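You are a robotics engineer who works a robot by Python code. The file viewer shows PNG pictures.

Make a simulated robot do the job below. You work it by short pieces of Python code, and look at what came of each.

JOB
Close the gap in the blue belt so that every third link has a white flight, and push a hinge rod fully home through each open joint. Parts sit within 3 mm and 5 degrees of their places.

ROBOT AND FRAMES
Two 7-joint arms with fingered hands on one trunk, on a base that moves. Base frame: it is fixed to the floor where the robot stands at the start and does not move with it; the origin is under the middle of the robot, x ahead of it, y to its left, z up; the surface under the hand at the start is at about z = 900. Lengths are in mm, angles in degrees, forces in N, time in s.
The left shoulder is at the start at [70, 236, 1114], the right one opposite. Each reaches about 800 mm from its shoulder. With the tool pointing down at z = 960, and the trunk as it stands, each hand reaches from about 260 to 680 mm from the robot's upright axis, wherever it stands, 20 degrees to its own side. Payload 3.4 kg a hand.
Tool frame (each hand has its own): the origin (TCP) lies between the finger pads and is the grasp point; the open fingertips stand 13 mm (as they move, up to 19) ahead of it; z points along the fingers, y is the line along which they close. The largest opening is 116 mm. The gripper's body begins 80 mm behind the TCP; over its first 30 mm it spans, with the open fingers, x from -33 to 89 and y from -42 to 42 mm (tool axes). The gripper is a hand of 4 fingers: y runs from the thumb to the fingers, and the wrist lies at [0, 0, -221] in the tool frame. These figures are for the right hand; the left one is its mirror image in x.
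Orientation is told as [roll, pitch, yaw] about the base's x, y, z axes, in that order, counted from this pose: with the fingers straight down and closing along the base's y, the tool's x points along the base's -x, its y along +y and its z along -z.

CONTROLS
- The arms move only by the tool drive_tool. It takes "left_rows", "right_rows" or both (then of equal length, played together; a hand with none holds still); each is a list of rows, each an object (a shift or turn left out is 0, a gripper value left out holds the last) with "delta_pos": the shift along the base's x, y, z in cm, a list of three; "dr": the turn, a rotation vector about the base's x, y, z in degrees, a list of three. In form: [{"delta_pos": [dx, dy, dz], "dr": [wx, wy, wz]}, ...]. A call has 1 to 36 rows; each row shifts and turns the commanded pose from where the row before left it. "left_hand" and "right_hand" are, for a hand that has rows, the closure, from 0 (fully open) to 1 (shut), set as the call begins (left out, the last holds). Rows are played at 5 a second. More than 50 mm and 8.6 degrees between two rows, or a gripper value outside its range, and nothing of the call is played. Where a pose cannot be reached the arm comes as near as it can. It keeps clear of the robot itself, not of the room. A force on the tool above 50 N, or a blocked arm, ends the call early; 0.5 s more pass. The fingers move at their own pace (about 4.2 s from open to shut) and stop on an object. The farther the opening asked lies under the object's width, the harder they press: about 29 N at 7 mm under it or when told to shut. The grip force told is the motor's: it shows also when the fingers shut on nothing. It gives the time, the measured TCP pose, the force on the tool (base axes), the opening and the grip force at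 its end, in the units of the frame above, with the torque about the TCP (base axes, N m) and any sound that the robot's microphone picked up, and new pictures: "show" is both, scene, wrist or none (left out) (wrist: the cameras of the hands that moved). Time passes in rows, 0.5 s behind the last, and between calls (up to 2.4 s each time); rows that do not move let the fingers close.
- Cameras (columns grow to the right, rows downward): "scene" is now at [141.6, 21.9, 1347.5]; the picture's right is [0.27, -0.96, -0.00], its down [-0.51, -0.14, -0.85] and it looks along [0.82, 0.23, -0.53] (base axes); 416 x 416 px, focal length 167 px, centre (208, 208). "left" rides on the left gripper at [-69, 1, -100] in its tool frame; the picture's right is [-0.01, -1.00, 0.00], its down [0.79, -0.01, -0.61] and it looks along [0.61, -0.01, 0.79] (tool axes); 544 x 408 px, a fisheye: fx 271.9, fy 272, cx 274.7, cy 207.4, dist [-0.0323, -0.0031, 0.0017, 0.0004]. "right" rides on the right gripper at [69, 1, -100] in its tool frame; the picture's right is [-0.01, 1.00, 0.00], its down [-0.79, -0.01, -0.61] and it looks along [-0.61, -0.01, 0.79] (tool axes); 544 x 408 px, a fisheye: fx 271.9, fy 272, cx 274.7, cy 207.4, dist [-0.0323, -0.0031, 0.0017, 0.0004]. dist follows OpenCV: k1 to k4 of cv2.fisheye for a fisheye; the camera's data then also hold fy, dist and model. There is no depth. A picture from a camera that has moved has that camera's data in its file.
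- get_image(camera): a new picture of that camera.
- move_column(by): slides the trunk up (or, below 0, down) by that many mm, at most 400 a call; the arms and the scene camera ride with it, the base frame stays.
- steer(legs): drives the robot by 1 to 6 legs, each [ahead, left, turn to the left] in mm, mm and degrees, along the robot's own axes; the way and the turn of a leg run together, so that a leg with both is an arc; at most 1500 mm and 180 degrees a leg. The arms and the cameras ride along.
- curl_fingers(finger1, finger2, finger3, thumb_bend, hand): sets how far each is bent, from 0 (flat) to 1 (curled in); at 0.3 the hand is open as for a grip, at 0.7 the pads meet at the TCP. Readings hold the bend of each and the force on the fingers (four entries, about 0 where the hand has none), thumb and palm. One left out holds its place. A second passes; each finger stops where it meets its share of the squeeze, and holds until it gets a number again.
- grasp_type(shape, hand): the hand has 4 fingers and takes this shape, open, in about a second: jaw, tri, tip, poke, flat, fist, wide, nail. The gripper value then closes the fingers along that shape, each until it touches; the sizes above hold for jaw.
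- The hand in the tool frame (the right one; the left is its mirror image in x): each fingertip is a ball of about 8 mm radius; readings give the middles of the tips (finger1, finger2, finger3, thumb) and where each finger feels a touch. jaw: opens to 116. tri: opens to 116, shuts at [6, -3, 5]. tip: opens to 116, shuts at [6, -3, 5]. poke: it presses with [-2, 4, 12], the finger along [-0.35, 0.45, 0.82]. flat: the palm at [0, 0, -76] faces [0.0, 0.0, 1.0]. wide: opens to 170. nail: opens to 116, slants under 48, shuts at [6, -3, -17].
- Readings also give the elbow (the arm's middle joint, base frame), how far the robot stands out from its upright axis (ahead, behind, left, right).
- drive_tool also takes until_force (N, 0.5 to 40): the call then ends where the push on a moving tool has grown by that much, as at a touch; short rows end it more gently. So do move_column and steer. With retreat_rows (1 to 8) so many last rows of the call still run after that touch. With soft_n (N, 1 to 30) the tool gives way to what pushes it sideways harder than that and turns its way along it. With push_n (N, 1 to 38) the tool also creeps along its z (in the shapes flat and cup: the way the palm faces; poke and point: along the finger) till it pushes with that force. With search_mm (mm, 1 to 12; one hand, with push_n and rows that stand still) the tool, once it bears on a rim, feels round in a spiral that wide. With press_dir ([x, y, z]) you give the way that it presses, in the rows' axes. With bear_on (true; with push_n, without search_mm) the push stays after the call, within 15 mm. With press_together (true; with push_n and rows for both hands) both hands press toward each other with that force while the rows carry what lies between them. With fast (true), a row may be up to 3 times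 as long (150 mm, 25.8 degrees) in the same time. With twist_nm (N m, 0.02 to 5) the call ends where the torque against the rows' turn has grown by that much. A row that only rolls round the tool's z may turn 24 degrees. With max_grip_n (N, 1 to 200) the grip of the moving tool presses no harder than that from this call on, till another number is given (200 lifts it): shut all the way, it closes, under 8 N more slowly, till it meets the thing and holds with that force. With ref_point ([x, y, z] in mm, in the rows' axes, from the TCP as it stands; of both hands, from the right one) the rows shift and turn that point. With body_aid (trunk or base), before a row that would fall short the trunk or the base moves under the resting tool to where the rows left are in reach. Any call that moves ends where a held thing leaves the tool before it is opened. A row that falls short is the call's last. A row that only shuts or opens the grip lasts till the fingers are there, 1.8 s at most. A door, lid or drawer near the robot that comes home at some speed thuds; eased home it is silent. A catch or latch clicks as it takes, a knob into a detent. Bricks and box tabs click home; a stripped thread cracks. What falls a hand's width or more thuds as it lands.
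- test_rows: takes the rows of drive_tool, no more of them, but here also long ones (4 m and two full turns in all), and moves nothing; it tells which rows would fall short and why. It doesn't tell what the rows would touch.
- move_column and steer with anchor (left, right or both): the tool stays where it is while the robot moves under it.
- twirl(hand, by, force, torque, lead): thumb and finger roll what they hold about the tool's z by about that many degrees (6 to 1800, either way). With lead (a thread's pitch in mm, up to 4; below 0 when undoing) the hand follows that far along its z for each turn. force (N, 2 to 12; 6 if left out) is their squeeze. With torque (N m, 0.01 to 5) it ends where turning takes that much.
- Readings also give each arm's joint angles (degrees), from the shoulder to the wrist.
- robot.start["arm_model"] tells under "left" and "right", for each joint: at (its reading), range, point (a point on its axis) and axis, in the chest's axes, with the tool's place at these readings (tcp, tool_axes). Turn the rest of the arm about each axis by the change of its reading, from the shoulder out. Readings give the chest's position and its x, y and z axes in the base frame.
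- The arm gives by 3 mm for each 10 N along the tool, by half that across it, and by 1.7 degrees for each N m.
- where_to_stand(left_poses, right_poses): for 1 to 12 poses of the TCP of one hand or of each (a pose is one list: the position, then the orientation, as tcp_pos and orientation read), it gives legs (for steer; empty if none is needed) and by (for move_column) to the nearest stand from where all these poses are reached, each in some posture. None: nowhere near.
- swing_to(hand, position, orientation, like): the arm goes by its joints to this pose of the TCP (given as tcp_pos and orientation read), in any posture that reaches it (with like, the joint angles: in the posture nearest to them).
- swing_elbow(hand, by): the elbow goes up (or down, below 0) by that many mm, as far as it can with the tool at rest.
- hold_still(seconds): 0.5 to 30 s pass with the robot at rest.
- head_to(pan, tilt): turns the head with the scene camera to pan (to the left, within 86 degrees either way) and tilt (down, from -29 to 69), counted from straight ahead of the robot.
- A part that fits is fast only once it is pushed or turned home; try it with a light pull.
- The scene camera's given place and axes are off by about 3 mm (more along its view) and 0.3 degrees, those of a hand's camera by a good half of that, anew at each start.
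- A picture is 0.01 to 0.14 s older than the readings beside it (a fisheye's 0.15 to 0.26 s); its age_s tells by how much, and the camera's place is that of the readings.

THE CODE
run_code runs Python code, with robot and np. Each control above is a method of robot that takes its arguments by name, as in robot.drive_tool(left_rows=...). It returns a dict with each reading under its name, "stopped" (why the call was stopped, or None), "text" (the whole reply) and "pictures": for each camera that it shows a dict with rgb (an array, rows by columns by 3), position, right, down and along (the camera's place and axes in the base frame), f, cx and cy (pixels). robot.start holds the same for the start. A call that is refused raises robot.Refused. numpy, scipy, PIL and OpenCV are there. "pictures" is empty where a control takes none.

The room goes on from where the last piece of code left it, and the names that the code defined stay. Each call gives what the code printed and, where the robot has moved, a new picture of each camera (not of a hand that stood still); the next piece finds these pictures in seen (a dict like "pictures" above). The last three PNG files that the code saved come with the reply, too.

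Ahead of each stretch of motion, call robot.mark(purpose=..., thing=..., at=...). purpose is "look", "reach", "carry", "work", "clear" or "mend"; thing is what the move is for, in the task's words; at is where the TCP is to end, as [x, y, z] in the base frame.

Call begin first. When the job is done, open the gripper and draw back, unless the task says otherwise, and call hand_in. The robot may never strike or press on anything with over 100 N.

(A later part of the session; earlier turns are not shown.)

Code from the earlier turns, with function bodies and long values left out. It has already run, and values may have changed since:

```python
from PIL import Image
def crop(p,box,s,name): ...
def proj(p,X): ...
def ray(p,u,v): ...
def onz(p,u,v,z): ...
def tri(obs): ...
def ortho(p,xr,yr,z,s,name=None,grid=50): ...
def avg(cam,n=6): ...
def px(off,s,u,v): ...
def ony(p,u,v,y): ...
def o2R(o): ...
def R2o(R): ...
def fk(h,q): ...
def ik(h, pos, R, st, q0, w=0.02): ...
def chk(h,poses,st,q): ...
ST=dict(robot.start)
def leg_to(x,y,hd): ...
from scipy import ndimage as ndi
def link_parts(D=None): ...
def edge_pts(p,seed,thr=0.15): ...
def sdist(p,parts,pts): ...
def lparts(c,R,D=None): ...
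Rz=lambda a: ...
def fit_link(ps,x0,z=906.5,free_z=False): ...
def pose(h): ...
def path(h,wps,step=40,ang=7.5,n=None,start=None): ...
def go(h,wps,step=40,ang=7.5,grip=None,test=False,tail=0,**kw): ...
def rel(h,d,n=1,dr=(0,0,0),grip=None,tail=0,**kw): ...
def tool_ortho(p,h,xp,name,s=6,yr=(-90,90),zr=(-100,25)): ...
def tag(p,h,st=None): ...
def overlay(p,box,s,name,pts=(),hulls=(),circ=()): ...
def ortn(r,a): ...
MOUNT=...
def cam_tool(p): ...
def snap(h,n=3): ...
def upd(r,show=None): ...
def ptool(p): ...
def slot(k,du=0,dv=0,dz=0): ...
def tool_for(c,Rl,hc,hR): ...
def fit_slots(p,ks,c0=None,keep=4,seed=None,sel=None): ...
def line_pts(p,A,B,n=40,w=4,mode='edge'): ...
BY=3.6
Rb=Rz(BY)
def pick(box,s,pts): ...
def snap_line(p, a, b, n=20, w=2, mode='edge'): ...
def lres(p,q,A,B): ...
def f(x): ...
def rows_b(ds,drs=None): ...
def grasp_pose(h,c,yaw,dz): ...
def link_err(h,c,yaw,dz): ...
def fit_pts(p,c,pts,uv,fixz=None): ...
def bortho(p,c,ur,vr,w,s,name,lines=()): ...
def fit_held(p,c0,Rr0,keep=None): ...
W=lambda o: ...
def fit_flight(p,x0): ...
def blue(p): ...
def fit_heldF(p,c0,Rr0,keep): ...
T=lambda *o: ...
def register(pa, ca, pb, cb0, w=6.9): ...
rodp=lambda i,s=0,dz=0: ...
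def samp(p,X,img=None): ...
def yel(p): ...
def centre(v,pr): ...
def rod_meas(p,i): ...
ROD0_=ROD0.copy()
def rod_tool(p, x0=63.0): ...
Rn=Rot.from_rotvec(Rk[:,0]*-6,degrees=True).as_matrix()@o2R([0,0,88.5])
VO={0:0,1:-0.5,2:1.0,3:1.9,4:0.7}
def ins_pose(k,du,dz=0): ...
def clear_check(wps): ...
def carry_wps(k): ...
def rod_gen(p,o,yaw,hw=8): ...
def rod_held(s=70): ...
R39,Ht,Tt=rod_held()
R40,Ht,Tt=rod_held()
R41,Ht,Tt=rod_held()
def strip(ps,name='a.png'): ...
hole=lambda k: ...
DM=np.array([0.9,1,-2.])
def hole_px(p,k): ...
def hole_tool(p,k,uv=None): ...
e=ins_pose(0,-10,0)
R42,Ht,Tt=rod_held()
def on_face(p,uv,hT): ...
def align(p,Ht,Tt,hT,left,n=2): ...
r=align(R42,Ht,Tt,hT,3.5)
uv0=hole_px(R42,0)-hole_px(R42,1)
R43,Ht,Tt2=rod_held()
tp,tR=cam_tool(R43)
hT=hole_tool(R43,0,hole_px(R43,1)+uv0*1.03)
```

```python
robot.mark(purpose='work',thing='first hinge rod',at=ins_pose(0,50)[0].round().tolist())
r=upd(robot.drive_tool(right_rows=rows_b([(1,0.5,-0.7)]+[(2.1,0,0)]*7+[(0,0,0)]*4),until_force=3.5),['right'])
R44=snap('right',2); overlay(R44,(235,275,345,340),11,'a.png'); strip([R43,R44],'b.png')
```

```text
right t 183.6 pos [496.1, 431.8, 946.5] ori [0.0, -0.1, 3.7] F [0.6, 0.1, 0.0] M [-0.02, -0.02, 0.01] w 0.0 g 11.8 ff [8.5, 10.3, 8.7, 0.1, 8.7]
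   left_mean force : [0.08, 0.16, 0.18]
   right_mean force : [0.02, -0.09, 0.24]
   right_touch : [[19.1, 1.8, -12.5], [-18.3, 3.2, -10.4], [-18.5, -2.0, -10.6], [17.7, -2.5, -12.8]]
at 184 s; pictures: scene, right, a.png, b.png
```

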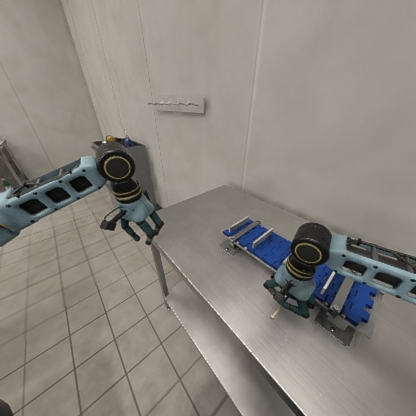

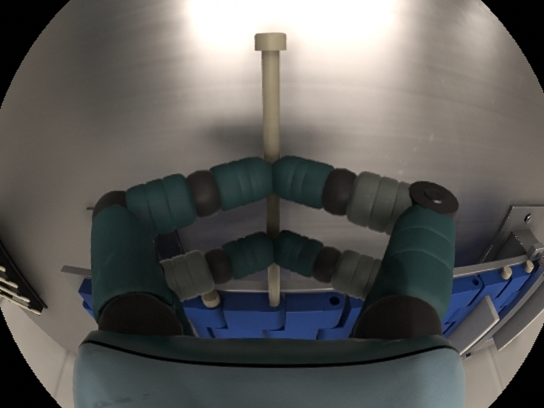

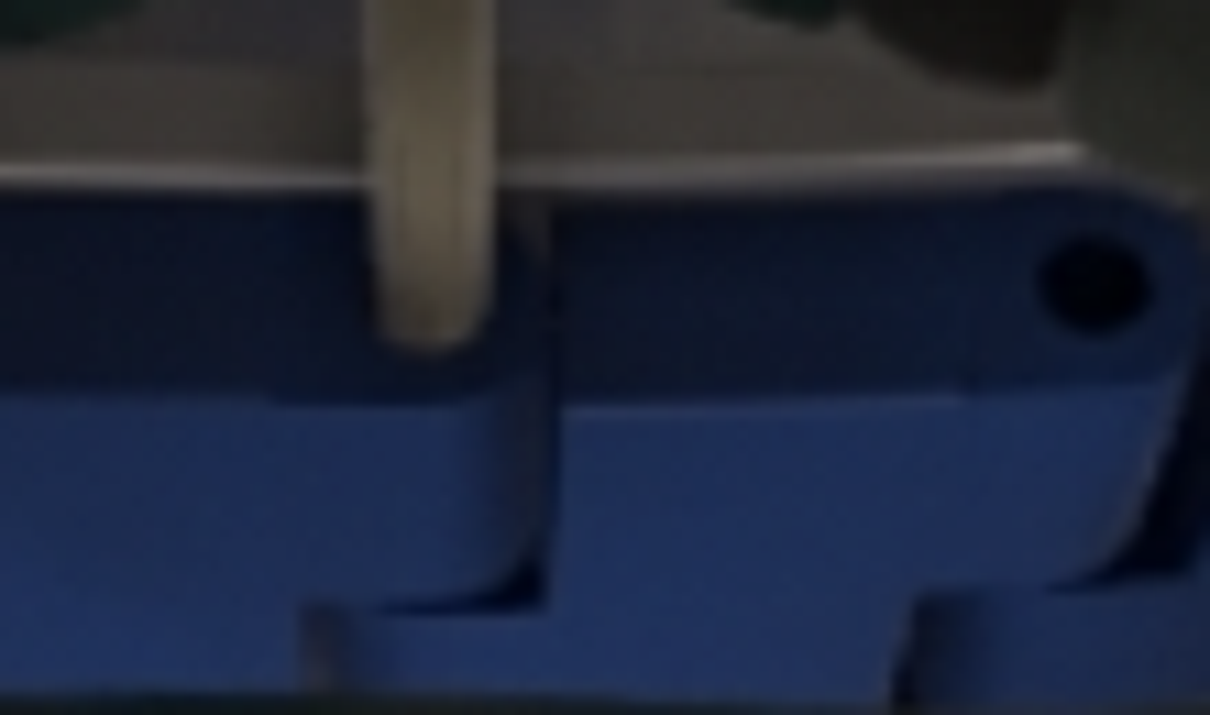

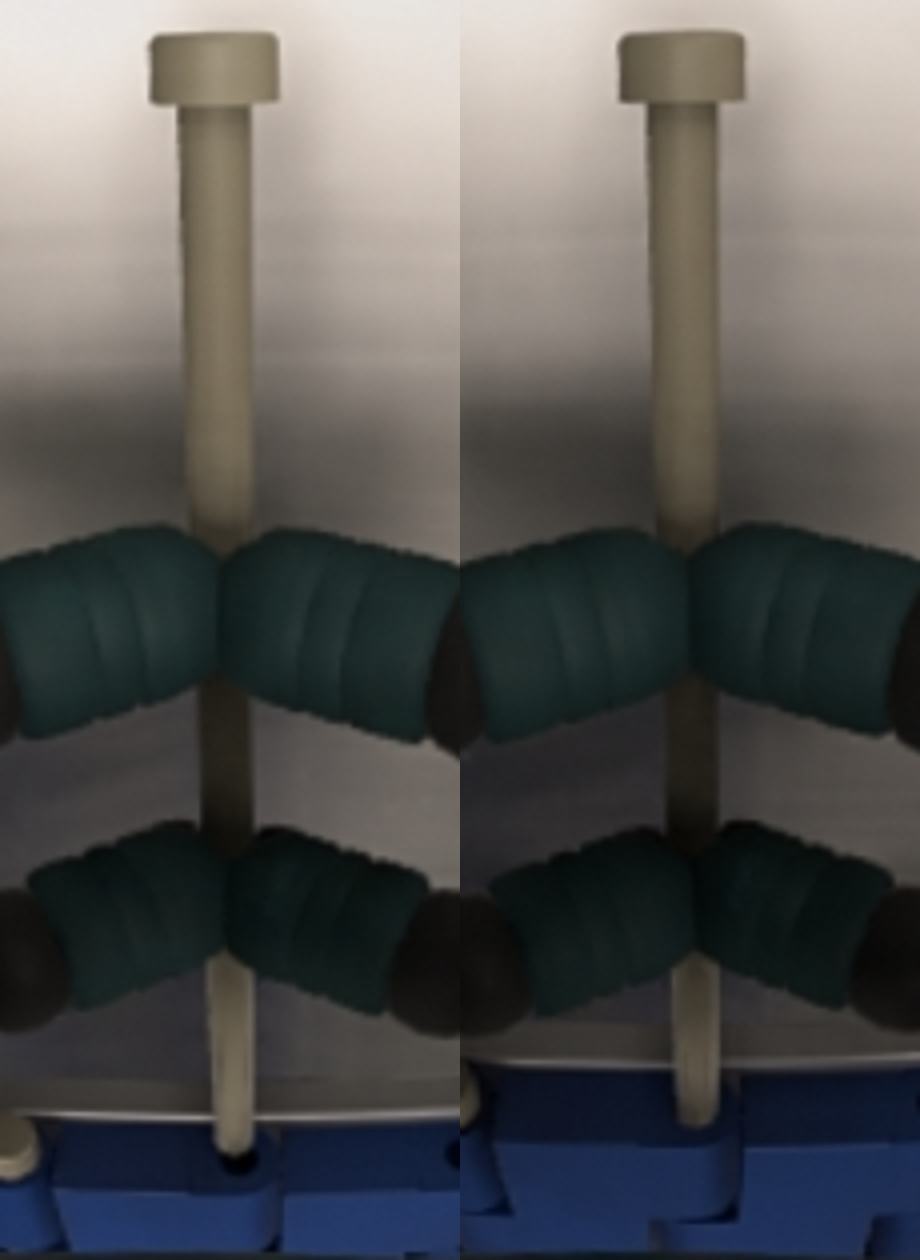

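```python
r=upd(robot.drive_tool(right_rows=rows_b([(3.8,0,0)]*10+[(0,0,0)]*3),until_force=6),['right'])
R45=snap('right',2); overlay(R45,(100,20,450,345),3.8,'a.png')
```

```text
right t 186.4 pos [534.3, 433.9, 946.1] ori [0.0, -0.2, 3.7] F [-1.1, -0.3, 2.2] M [0.01, -0.04, 0.01] w 0.0 g 11.9 ff [8.2, 10.8, 9.5, 0.1, 8.7]
   left_mean force : [0.01, 0.05, -0.27]
   right_mean force : [-0.6, 0.1, 1.77]
   right_touch : [[19.4, 3.5, -9.5], [-17.5, 2.7, -9.0], [-18.5, -2.2, -10.9], [16.6, -2.0, -10.5]]
at 186 s; pictures: scene, right, a.png
```

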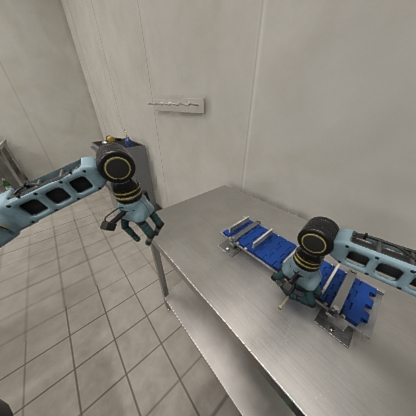

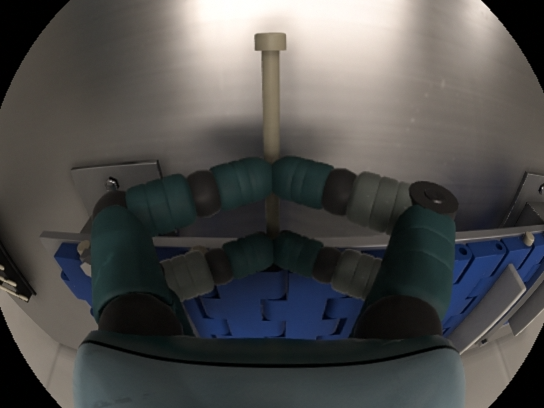

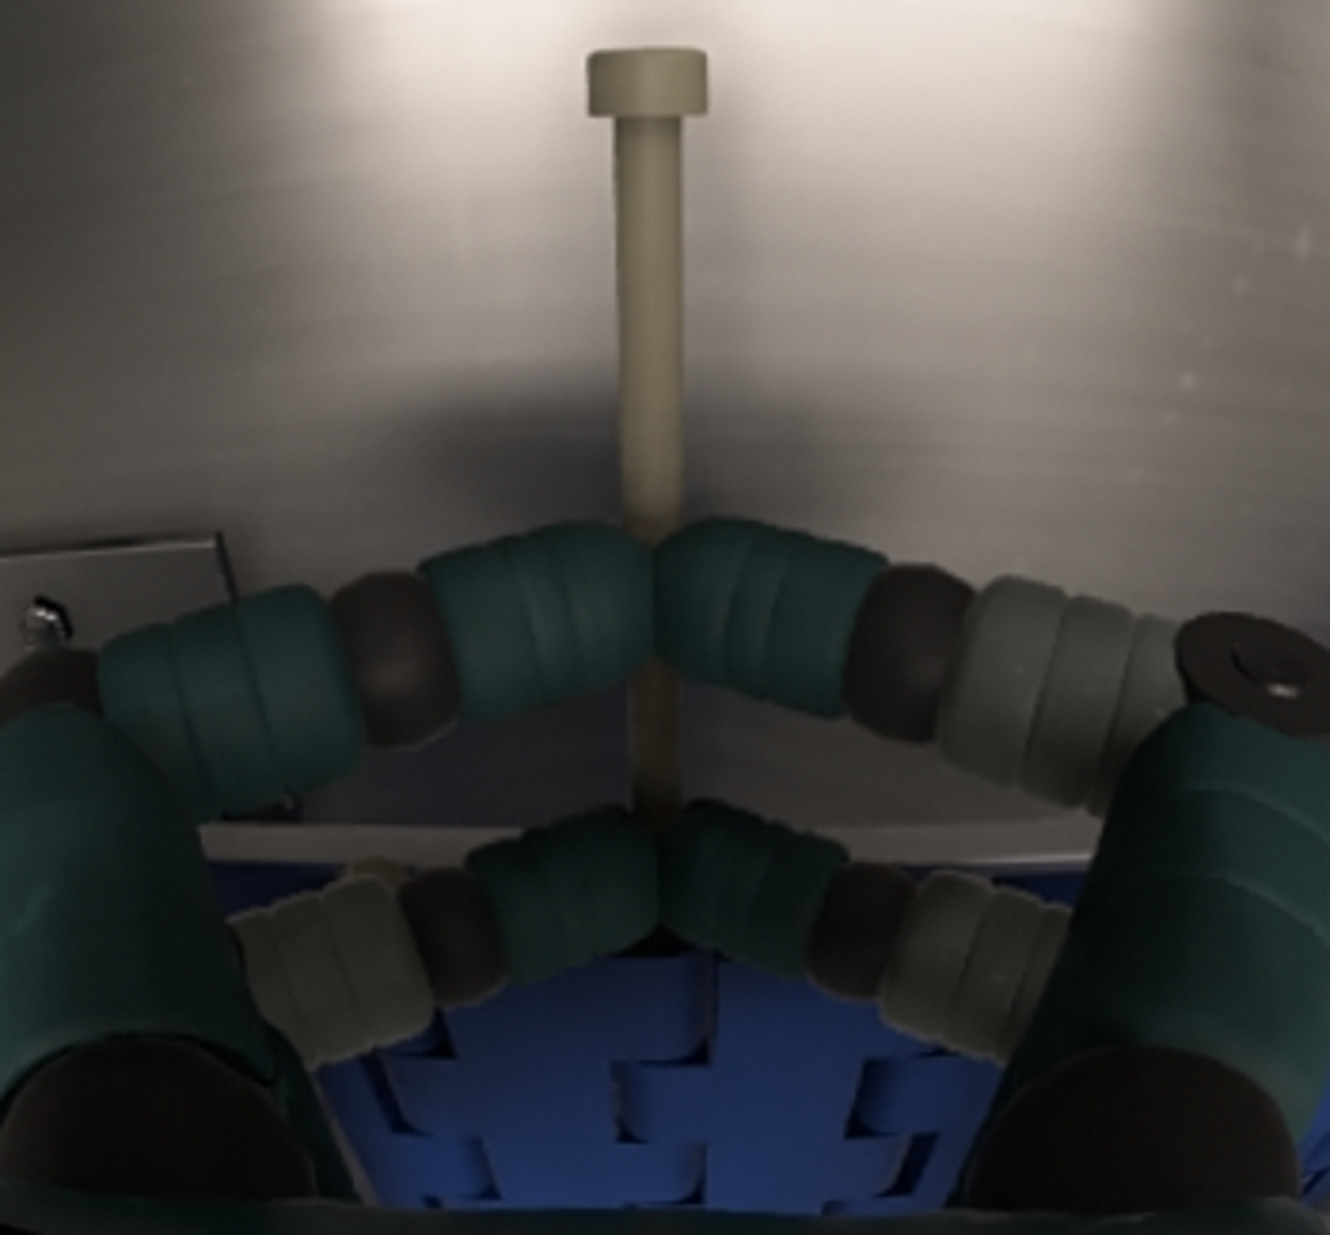

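```python
r=upd(robot.drive_tool(right_rows=rows_b([(0,0,0.5),(0,0,0),(0,0,0),(0,0,0),(-8,0,0),(-20,0,0),(-26,0,0),(-26,0,-1),(-16,0,-2.5),(-8,0,-1.5)]),right_hand=0.86),['right'])
r=rel('right',[0,0,0],n=3,grip=1.0)
R46=snap('right',2); overlay(R46,(170,180,380,345),6,'a.png')
```

```text
right t 189.5 pos [429.7, 427.2, 940.1] ori [0.0, -0.2, 3.7] F [-0.2, 0.5, -0.1] M [0.02, 0.05, -0.02] w 15.3 g 0.1 ff [0.0, 0.0, 0.1, 0.0, 0.1]
right t 190.7 pos [430.0, 427.1, 940.1] ori [0.0, -0.1, 3.7] F [0.4, -0.5, 0.1] M [-0.02, 0.02, 0.04] w 0.0 g 2.9 ff [0.0, 0.0, 0.0, 0.0, 0.1]
   left_mean force : [-0.07, -0.1, 0.14]
   right_mean force : [-0.31, -0.07, 0.05]
at 191 s; pictures: scene, right, a.png
```

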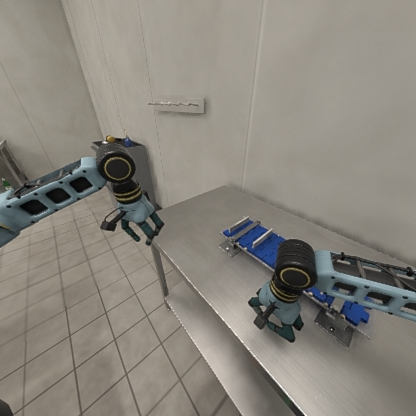

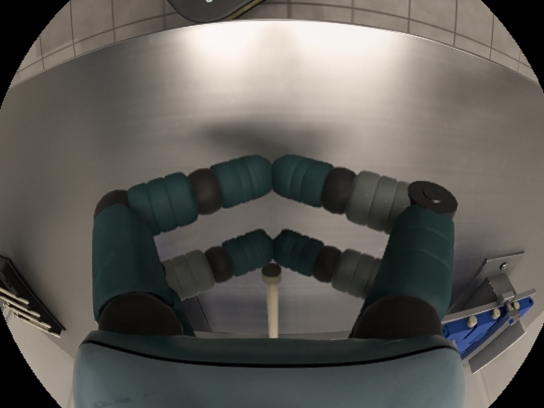

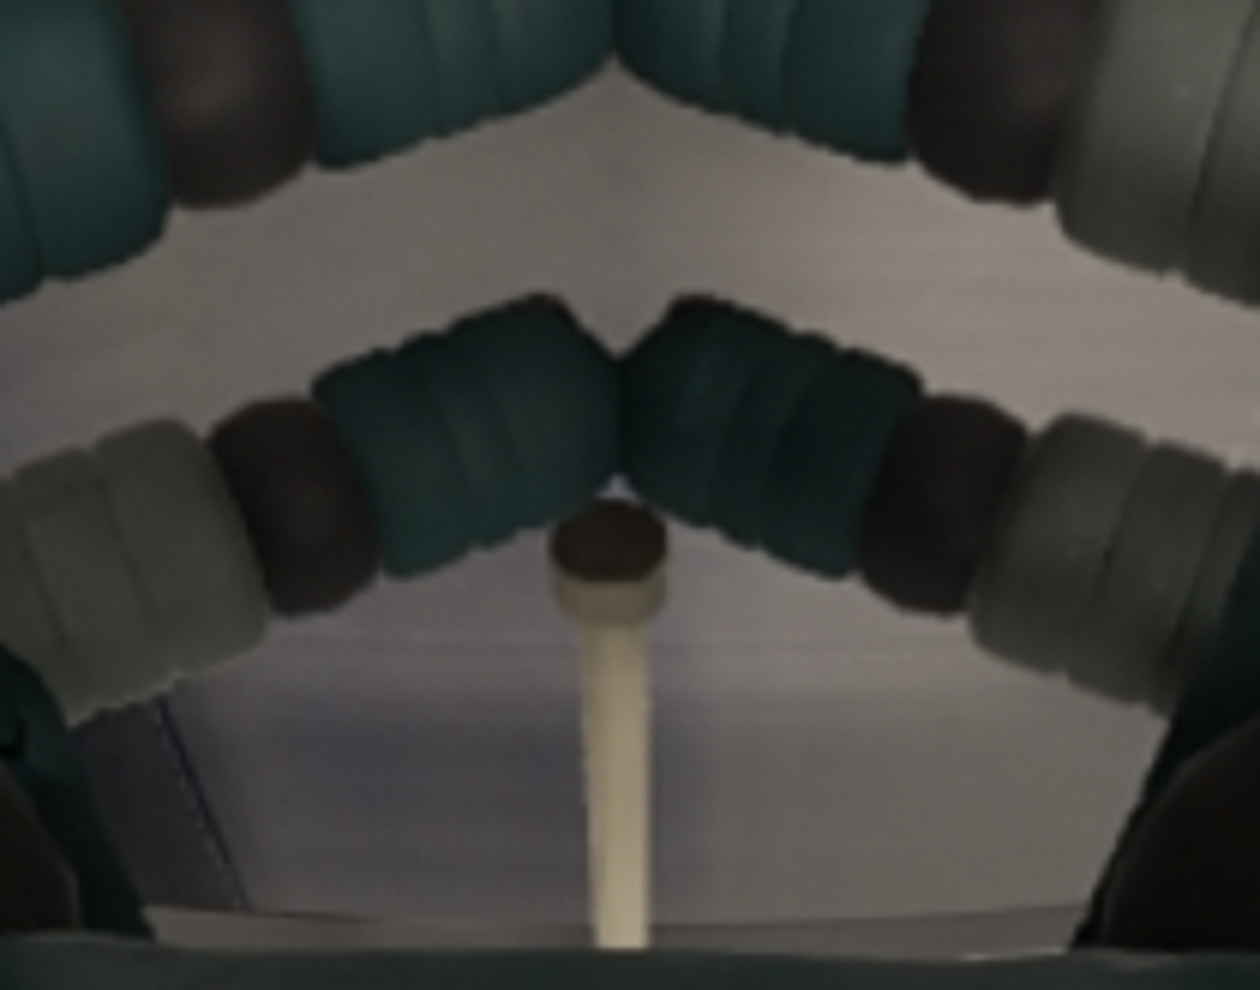

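```python
robot.mark(purpose='work',thing='first hinge rod',at=[538,434,941])
r=upd(robot.drive_tool(right_rows=rows_b([(4,-0.6,0.6)]+[(4.85,0,0.04)]*19+[(0,0,0)]*2),until_force=10),['right'])
R47=snap('right',2); overlay(R47,(150,180,400,345),6,'a.png')
```

```text
right t 195.3 pos [524.6, 433.5, 941.5] ori [0.0, -0.1, 3.7] F [-0.2, -0.3, 0.4] M [-0.02, -0.01, -0.01] w 0.0 g 3.0 ff [0.1, 0.0, 0.0, 0.1, 0.0]
   left_mean force : [0.0, -0.44, -0.17]
   right_mean force : [-0.02, -0.17, 0.15]
at 195 s; pictures: scene, right, a.png
```

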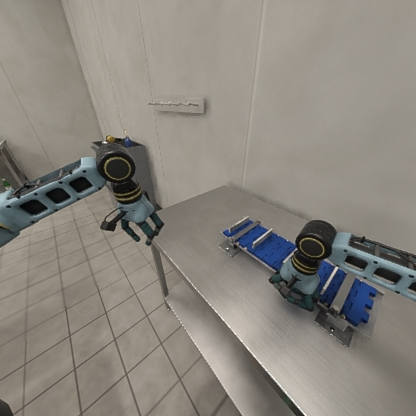

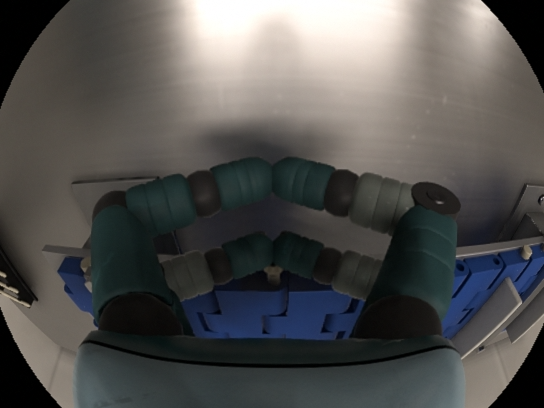

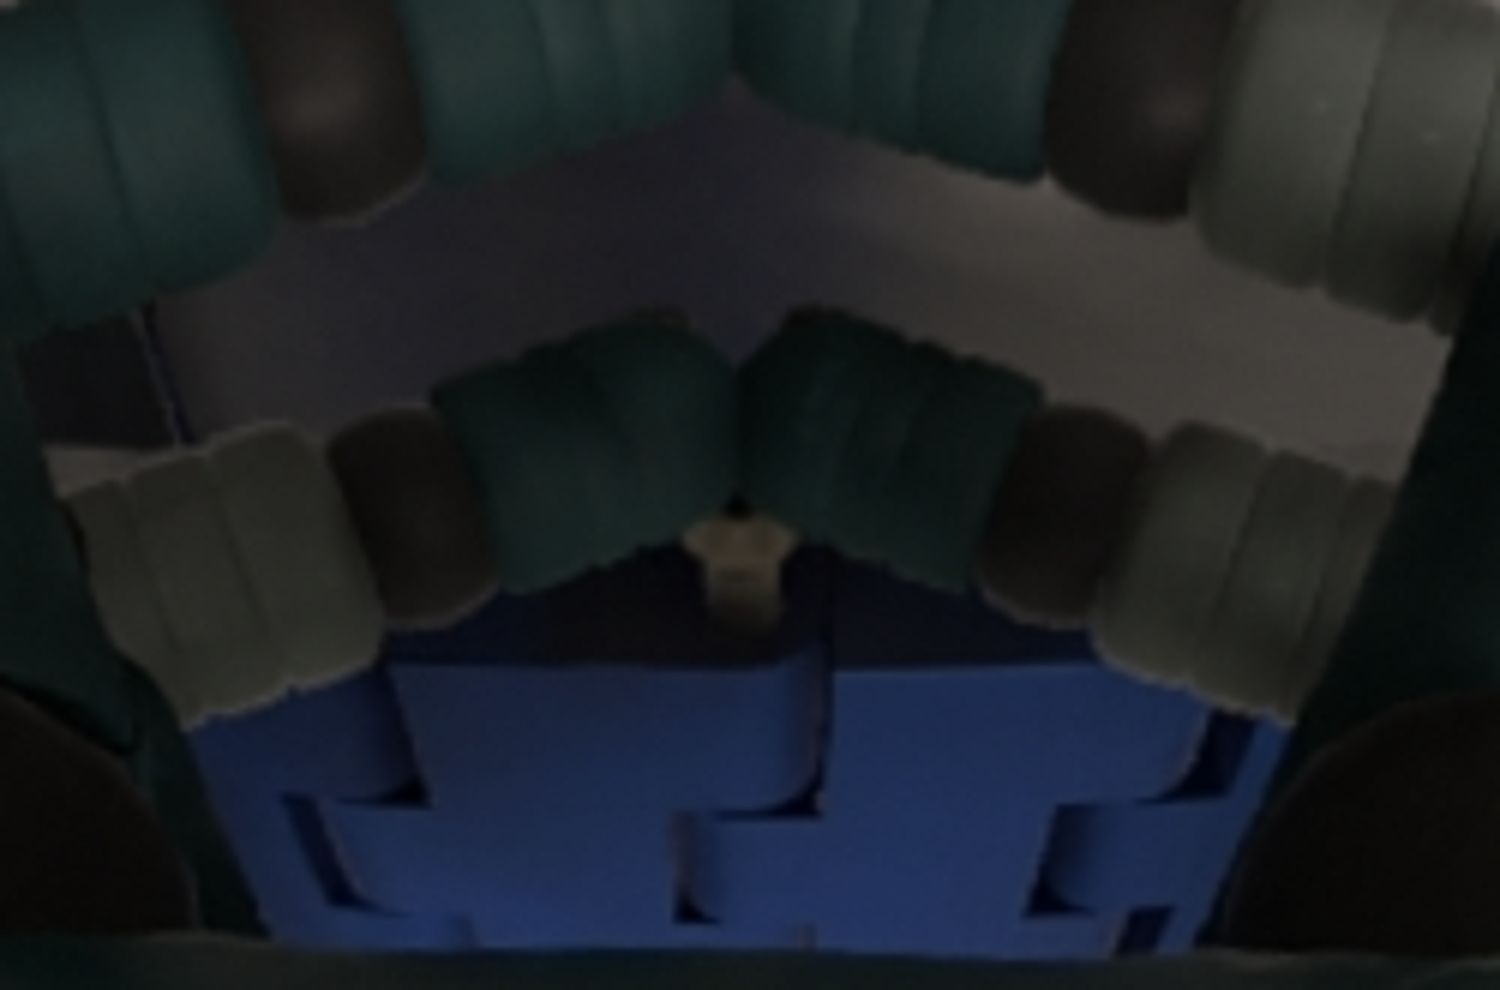

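```python
r=upd(robot.drive_tool(right_rows=rows_b([(2.5,0,0)]*3+[(1,0,0)]*11+[(0,0,0)]*3),until_force=20),['right']); print(r['text'][:300]); print(r['right_fingertips'])
R48=snap('right',3); overlay(dict(R48,rgb=(255*(R48['rgb']/255.)**0.6).astype(np.uint8)),(190,215,360,315),9,'a.png')
```

```text
right t 199.0 pos [539.1, 434.9, 942.0] ori [0.1, -0.4, 3.9] F [-15.2, -2.3, 1.5] M [0.04, -0.29, -0.08] w 0.0 g 2.8 ff [0.0, 5.0, 13.2, 0.1, 0.0]
   left_mean force : [0.33, 0.07, -0.44]
   right_mean force : [-14.99, -2.5, 1.43]
   right_touch : [None, [-21.7, 2.7, -16.4], [-23.1, -4.2, -15.9], None]
time_s: 199.0
left_tcp_pos: [257.1, 758.9, 1089.7]
left_orientation: [0.1, 8.0, -149.4]
left_force: [0.1, 0.5, -1.0]
left_mean force: [0.33, 0.07, -0.44]
left_moment: [0.02, 0.01, 0.0]
left_gripper_width: 22.5
left_grip_force: 0.0
left_shape: tip
left_bend: [0.63, 0.63, 0.63, 0.62]
left_finger force
[[18.9, 7.0, -18.0], [-18.7, 6.8, -18.4], [-18.7, -8.0, -17.9], [19.5, -6.0, -18.6]]
at 199 s; pictures: scene, right, a.png
```

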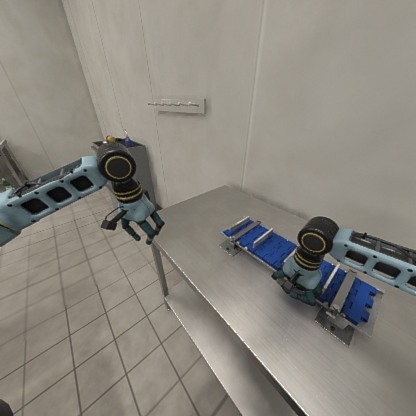

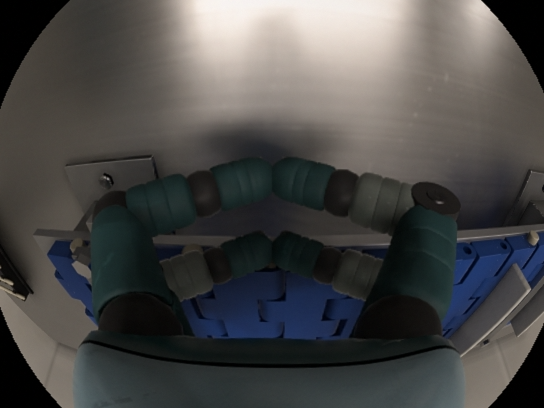

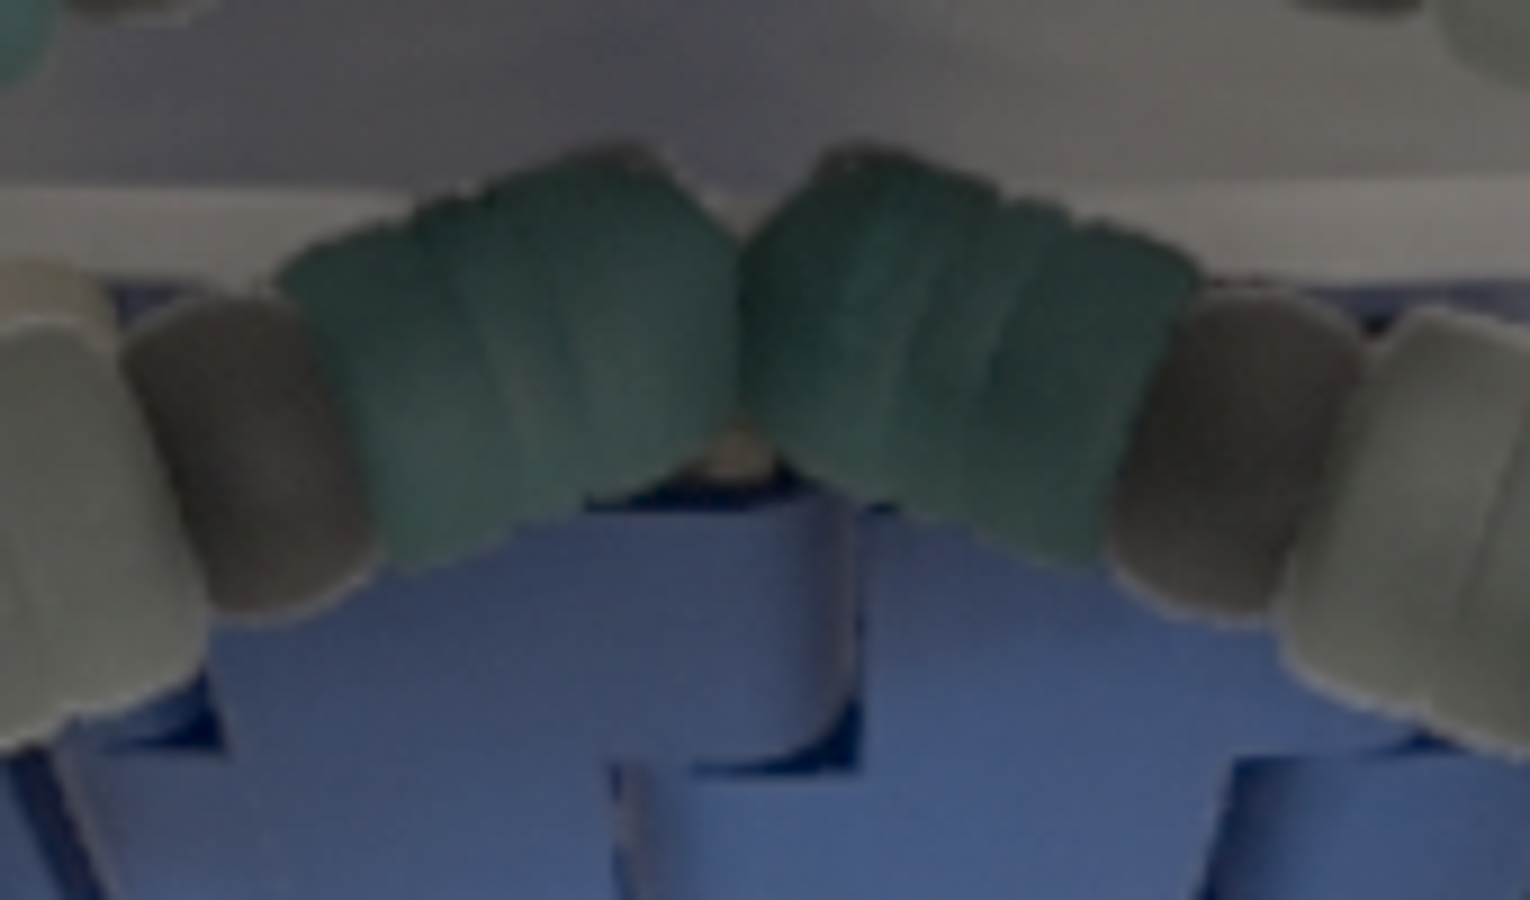

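```python
robot.mark(purpose='clear',thing='first hinge rod',at=[535,415,1000])
p0,Rr=pose('right')
r=go('right',[(p0+Rb@[-12,0,4],Rr),(p0+Rb@[-8,-19,60],Rr)],step=16,grip=0.86,tail=1)
R49=snap('right',4); tp,tR=cam_tool(R49)
bortho(R49,slot(0,0,0,1.1)-tR@DM,(-100,-20),(-70,70),5,10,'a.png'); overlay(R49,(170,150,380,300),7,'b.png')
```

```text
right t 200.5 pos [536.6, 414.6, 1002.3] ori [0.2, -0.2, 3.8] F [-0.4, -0.1, 0.1] M [-0.01, 0.01, 0.01] w 16.7 g 0.0 ff [0.0, 0.1, 0.0, 0.0, 0.0]
at 201 s; pictures: scene, right, a.png, b.png
```

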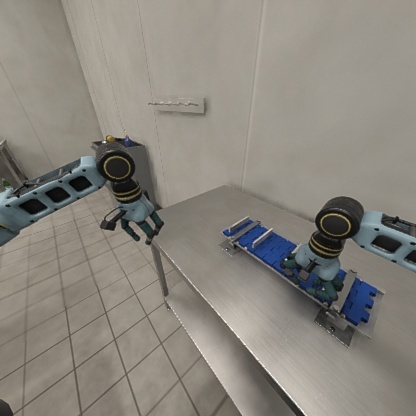

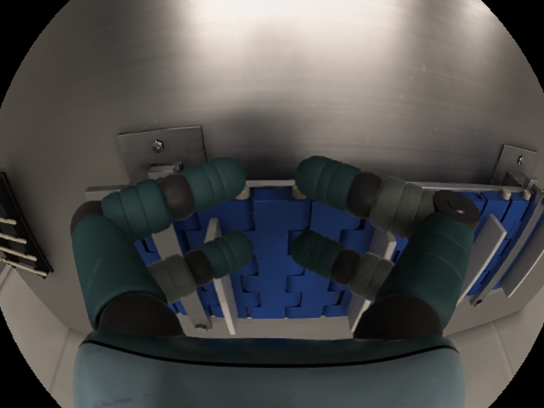

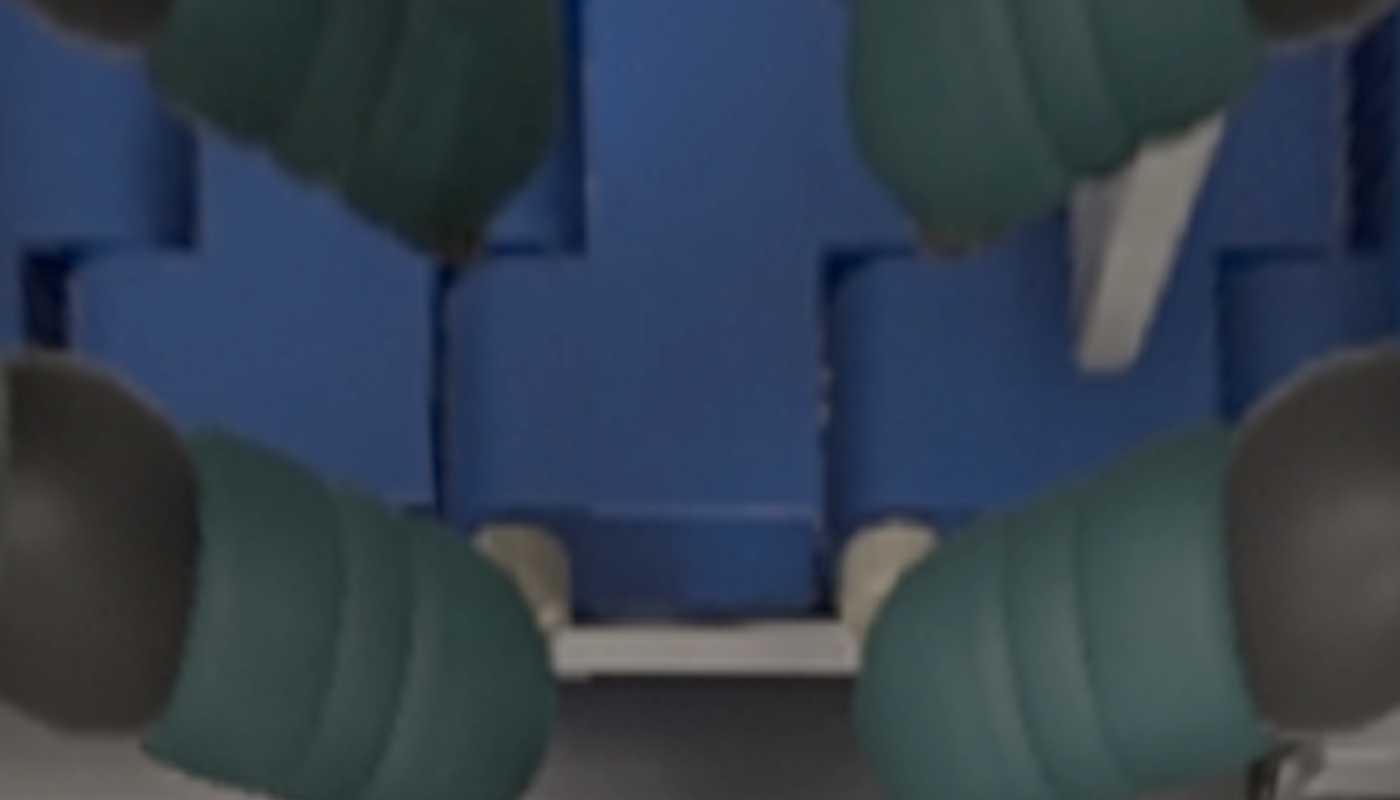

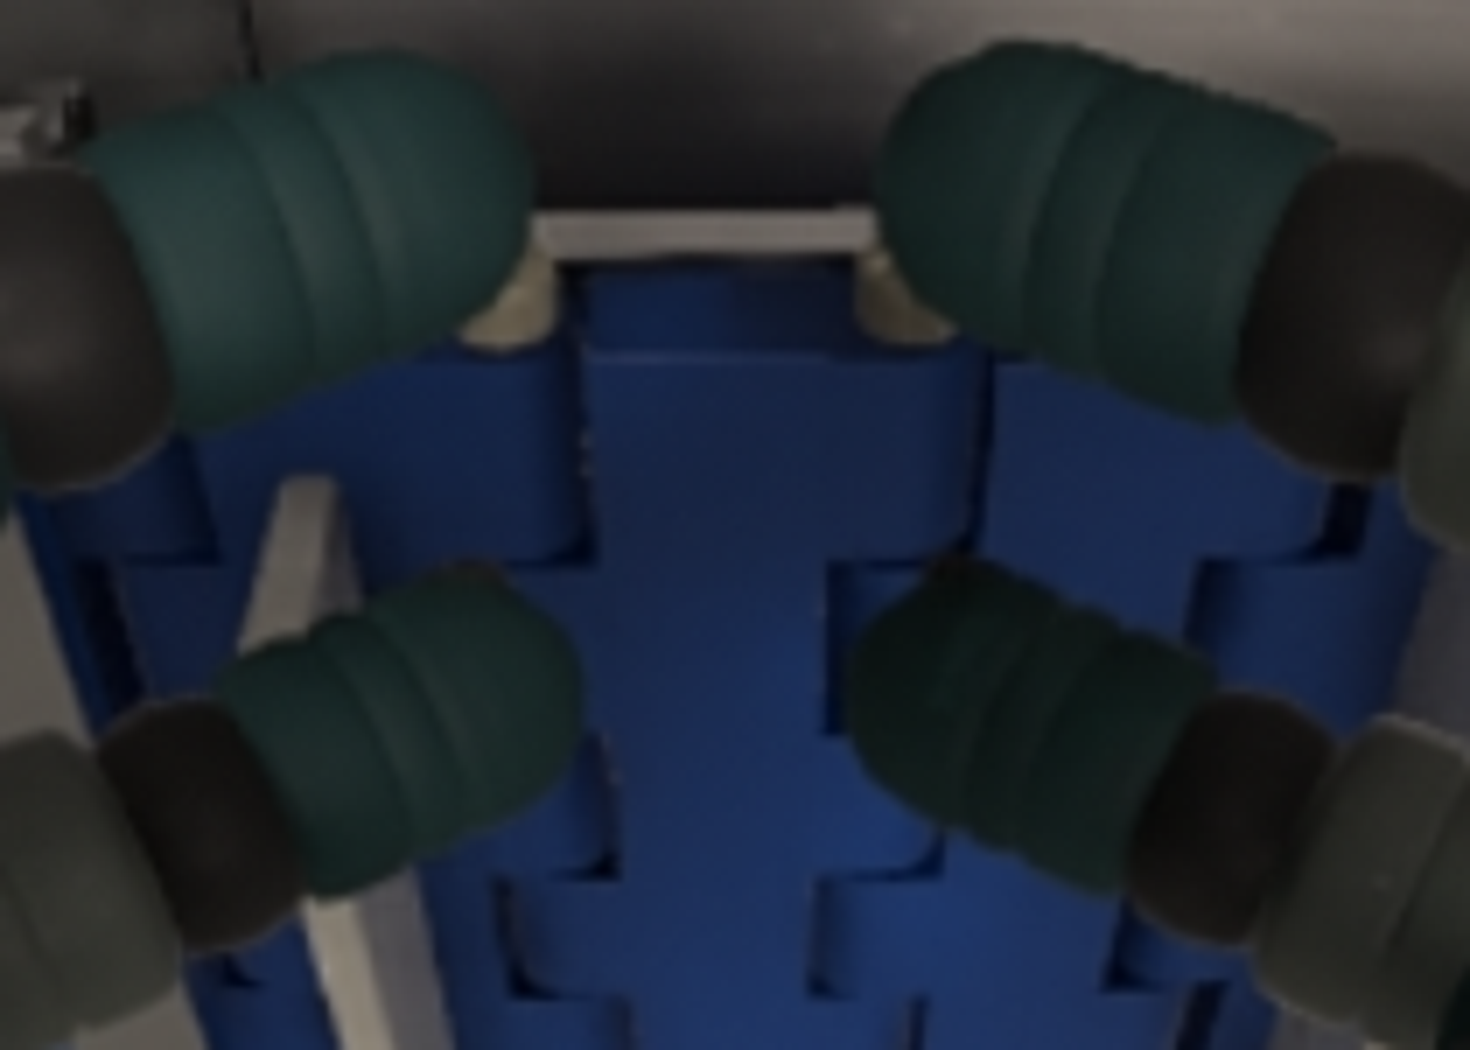

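```python
ROD0=ROD0_.copy(); GRIP=68.; PN=np.array([0,0,-11.4])
def to_rack(i):
    robot.mark(purpose='reach',thing='hinge rod',at=(rodp(i,GRIP,1.5)-Rn@PN).round().tolist())
    g=rodp(i,GRIP,1.5+15)-Rn@PN
    wps=[([0.5*(565+g[0])-25,170,1005],o2R([-3,0,52])),(g+[-4,14,32],Rz(-3)@Rn),(g,Rn)]
    if ST['right_tcp_pos'][1]>450: wps=[([535,400,1005],o2R([0,0,20]))]+wps
    t=robot.test_rows(right_rows=path('right',wps+[(g-[0,0,18],Rn)],38,7.5))['text']
    if not t.startswith('every'): print(t); return False
    go('right',wps,step=38,ang=7.5,tail=1); return True
def rod_err(i,n=3):
    p=snap('right',n); H,Tp=rod_meas(p,i); tp,tR=cam_tool(p); a=(Tp-H)/np.linalg.norm(Tp-H)
    d=H+GRIP*a-tR@PN-tp; ax=-tR[:,0]; dr=np.degrees(np.cross(ax,a))
    print('rod in tool',(tR.T@(H-tp)).round(2),(tR.T@(Tp-tp)).round(2),'move',d.round(2),dr.round(2)); return p,d,dr
if to_rack(1):
    p,d,dr=rod_err(1)
    if np.hypot(*d[:2])<6 and abs(d[2]+15)<5:
        rows=[dict(delta_pos=[d[0]/10,d[1]/10,-0.3],dr=(dr*0.7).tolist())]+[dict(delta_pos=[0,0,(d[2]+3)/30])]*3+[{}]
        upd(robot.drive_tool(right_rows=rows,until_force=5),['right'])
        p,d,dr=rod_err(1)
    overlay(p,(120,20,420,345),4,'a.png')
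```

```text
right t 204.5 pos [645.5, -14.4, 931.1] ori [-6.1, 0.2, 88.6] F [-0.2, -0.4, 0.3] M [-0.01, 0.02, 0.01] w 16.6 g 0.0 ff [0.0, 0.0, 0.0, 0.0, 0.0]
rod s0,s1 -1.2 159.9 157.5 scale 0.9798 by spacing 0.9801 yaw 88.44
rod in tool [69.24  3.67  0.72] [-8.626e+01  3.350e+00  4.000e-02] move [ -2.26  -1.24 -12.13] [ 0.26 -0.01 -0.09]
right t 205.7 pos [642.1, -14.2, 921.1] ori [-6.1, 0.2, 88.6] F [-0.1, -0.6, 0.1] M [-0.02, 0.0, 0.02] w 16.6 g 0.1 ff [0.0, 0.0, 0.0, 0.1, 0.0]
rod s0,s1 -2.5 154.8 153.4 scale 0.9974 by spacing 1.0018 yaw 88.38
rod in tool [69.79  0.41 -8.53] [-8.571e+01 -8.000e-02 -9.070e+00] move [ 0.05 -1.8  -2.64] [ 0.22 -0.01 -0.16]
at 206 s; pictures: scene, right, a.png
```

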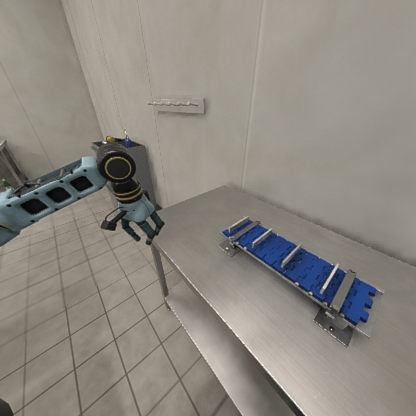

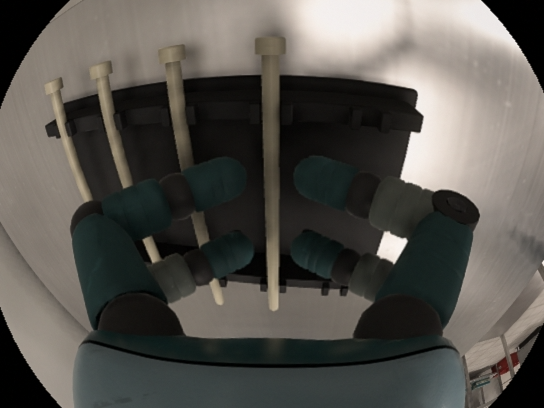

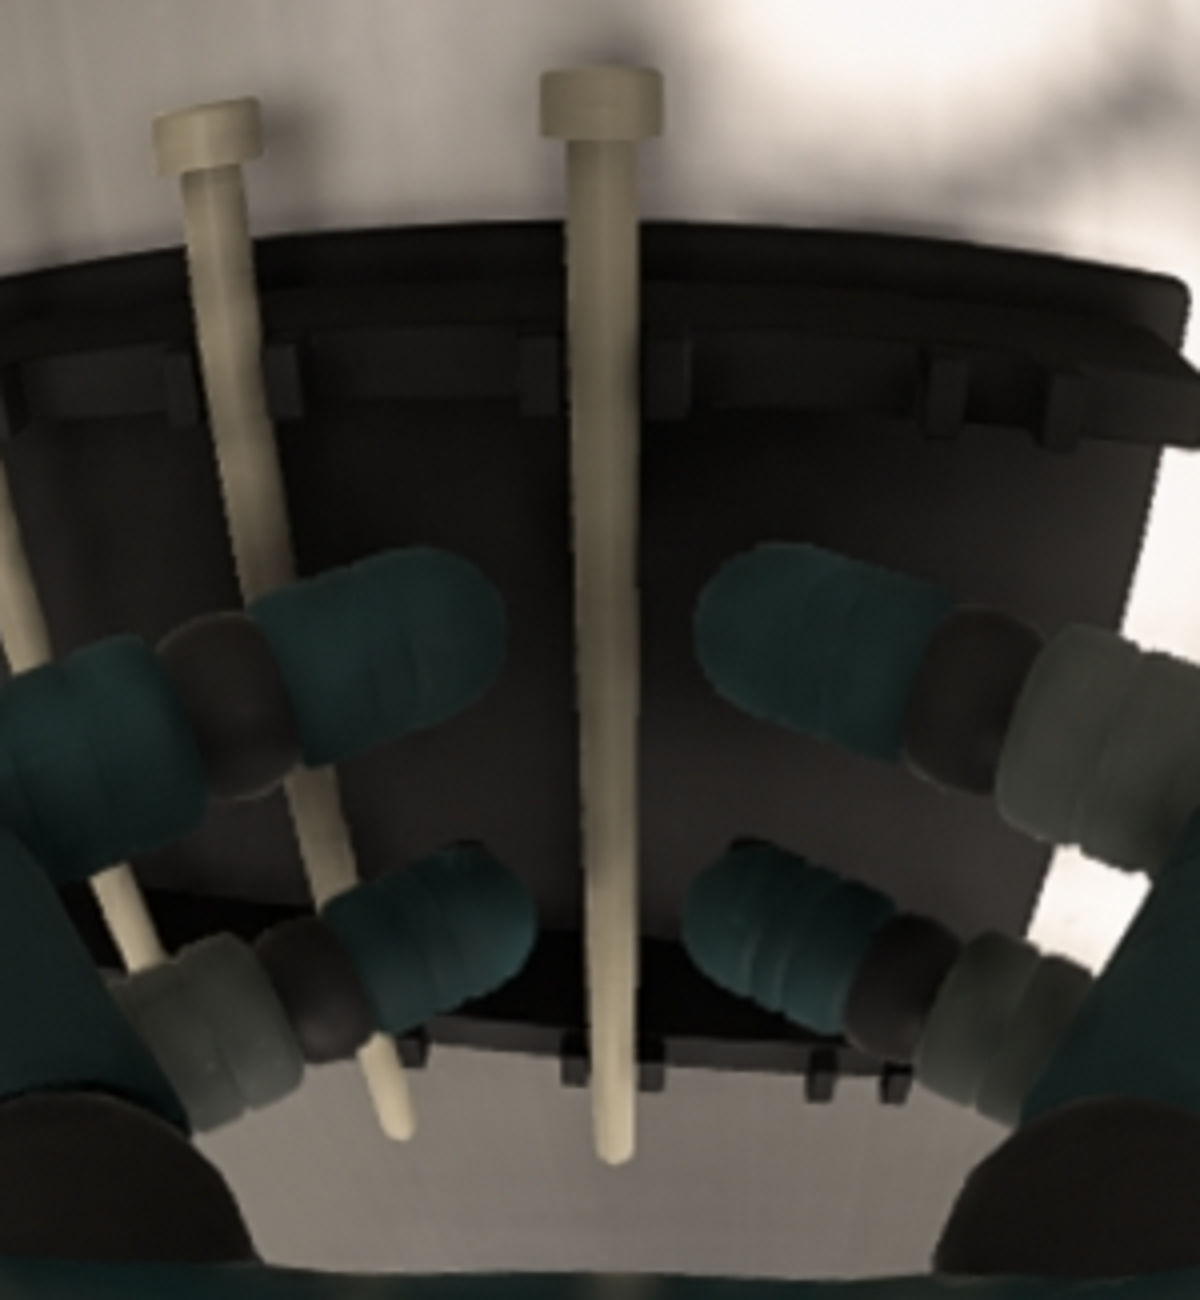

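```python
r=rel('right',[0,-1,-3.4],n=1)
p,d,dr=rod_err(1)
r=rel('right',[0,0,0],n=9,grip=1.0,max_grip_n=12); print(r['right_fingertips'])
p1,d,dr=rod_err(1,1)
robot.mark(purpose='carry',thing='second hinge rod',at=ins_pose(4,-12)[0].round().tolist())
r=rel('right',[0,0,5],n=2,tail=2); print(r['right_fingertips'])
p2,Ht,Tt=rod_held(69); strip([p,p1,p2])
```

```text
right t 206.2 pos [643.8, -14.1, 917.8] ori [-6.1, 0.2, 88.6] F [-0.1, -0.1, -0.9] M [0.02, 0.01, 0.04] w 16.6 g 0.0 ff [0.0, 0.1, 0.0, 0.1, 0.0]
rod s0,s1 -2.5 157.9 155.5 scale 0.9842 by spacing 0.9852 yaw 88.32
rod in tool [ 6.880e+01 -4.000e-02 -1.309e+01] [-86.7   -0.51 -13.37] move [ 0.03 -0.79  1.83] [ 0.12 -0.   -0.16]
right t 209.0 pos [643.3, -13.8, 919.3] ori [-6.2, 0.1, 88.6] F [-0.1, -0.1, 4.2] M [-0.07, -0.02, 0.03] w 0.1 g 11.5 ff [10.7, 8.8, 9.1, 0.0, 12.2]
   left_mean force : [-0.16, -0.01, -0.03]
   right_mean force : [0.29, 0.04, 2.68]
   right_touch : [[19.0, 2.4, -9.3], [-19.0, 3.0, -10.0], [-19.2, -2.5, -10.6], [18.6, -1.8, -10.9]]
[[18.2, 6.9, -17.7], [-19.0, 6.4, -18.3], [-19.5, -5.4, -17.2], [18.9, -6.3, -18.1]]
rod s0,s1 -0.5 154.8 157.3 scale 0.9854 by spacing 0.98 yaw 88.37
rod in tool [ 67.93   0.54 -11.82] [-8.757e+01 -3.000e-02 -1.253e+01] move [-0.37  0.08  0.69] [ 0.28 -0.01 -0.18]
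right t 209.9 pos [643.3, -14.8, 922.4] ori [-6.0, 0.3, 88.6] F [0.2, 0.4, -0.3] M [0.02, 0.02, -0.01] w 0.1 g 11.4 ff [10.2, 10.7, 9.0, 0.0, 10.4]
   left_mean force : [-0.22, 0.01, 0.26]
   right_mean force : [0.64, -0.08, -0.51]
   right_touch : [[18.8, 3.4, -9.2], [-18.6, 2.8, -10.2], [-19.3, -1.9, -9.8], [18.1, -1.7, -10.4]]
[[18.7, 7.2, -17.9], [-19.6, 6.9, -16.7], [-19.5, -5.4, -17.2], [18.9, -6.3, -18.1]]
rod in tool [ 68.9    0.84 -12.81] [-86.6    0.47 -13.18] world z 933.1
at 210 s; pictures: scene, right, a.png
```

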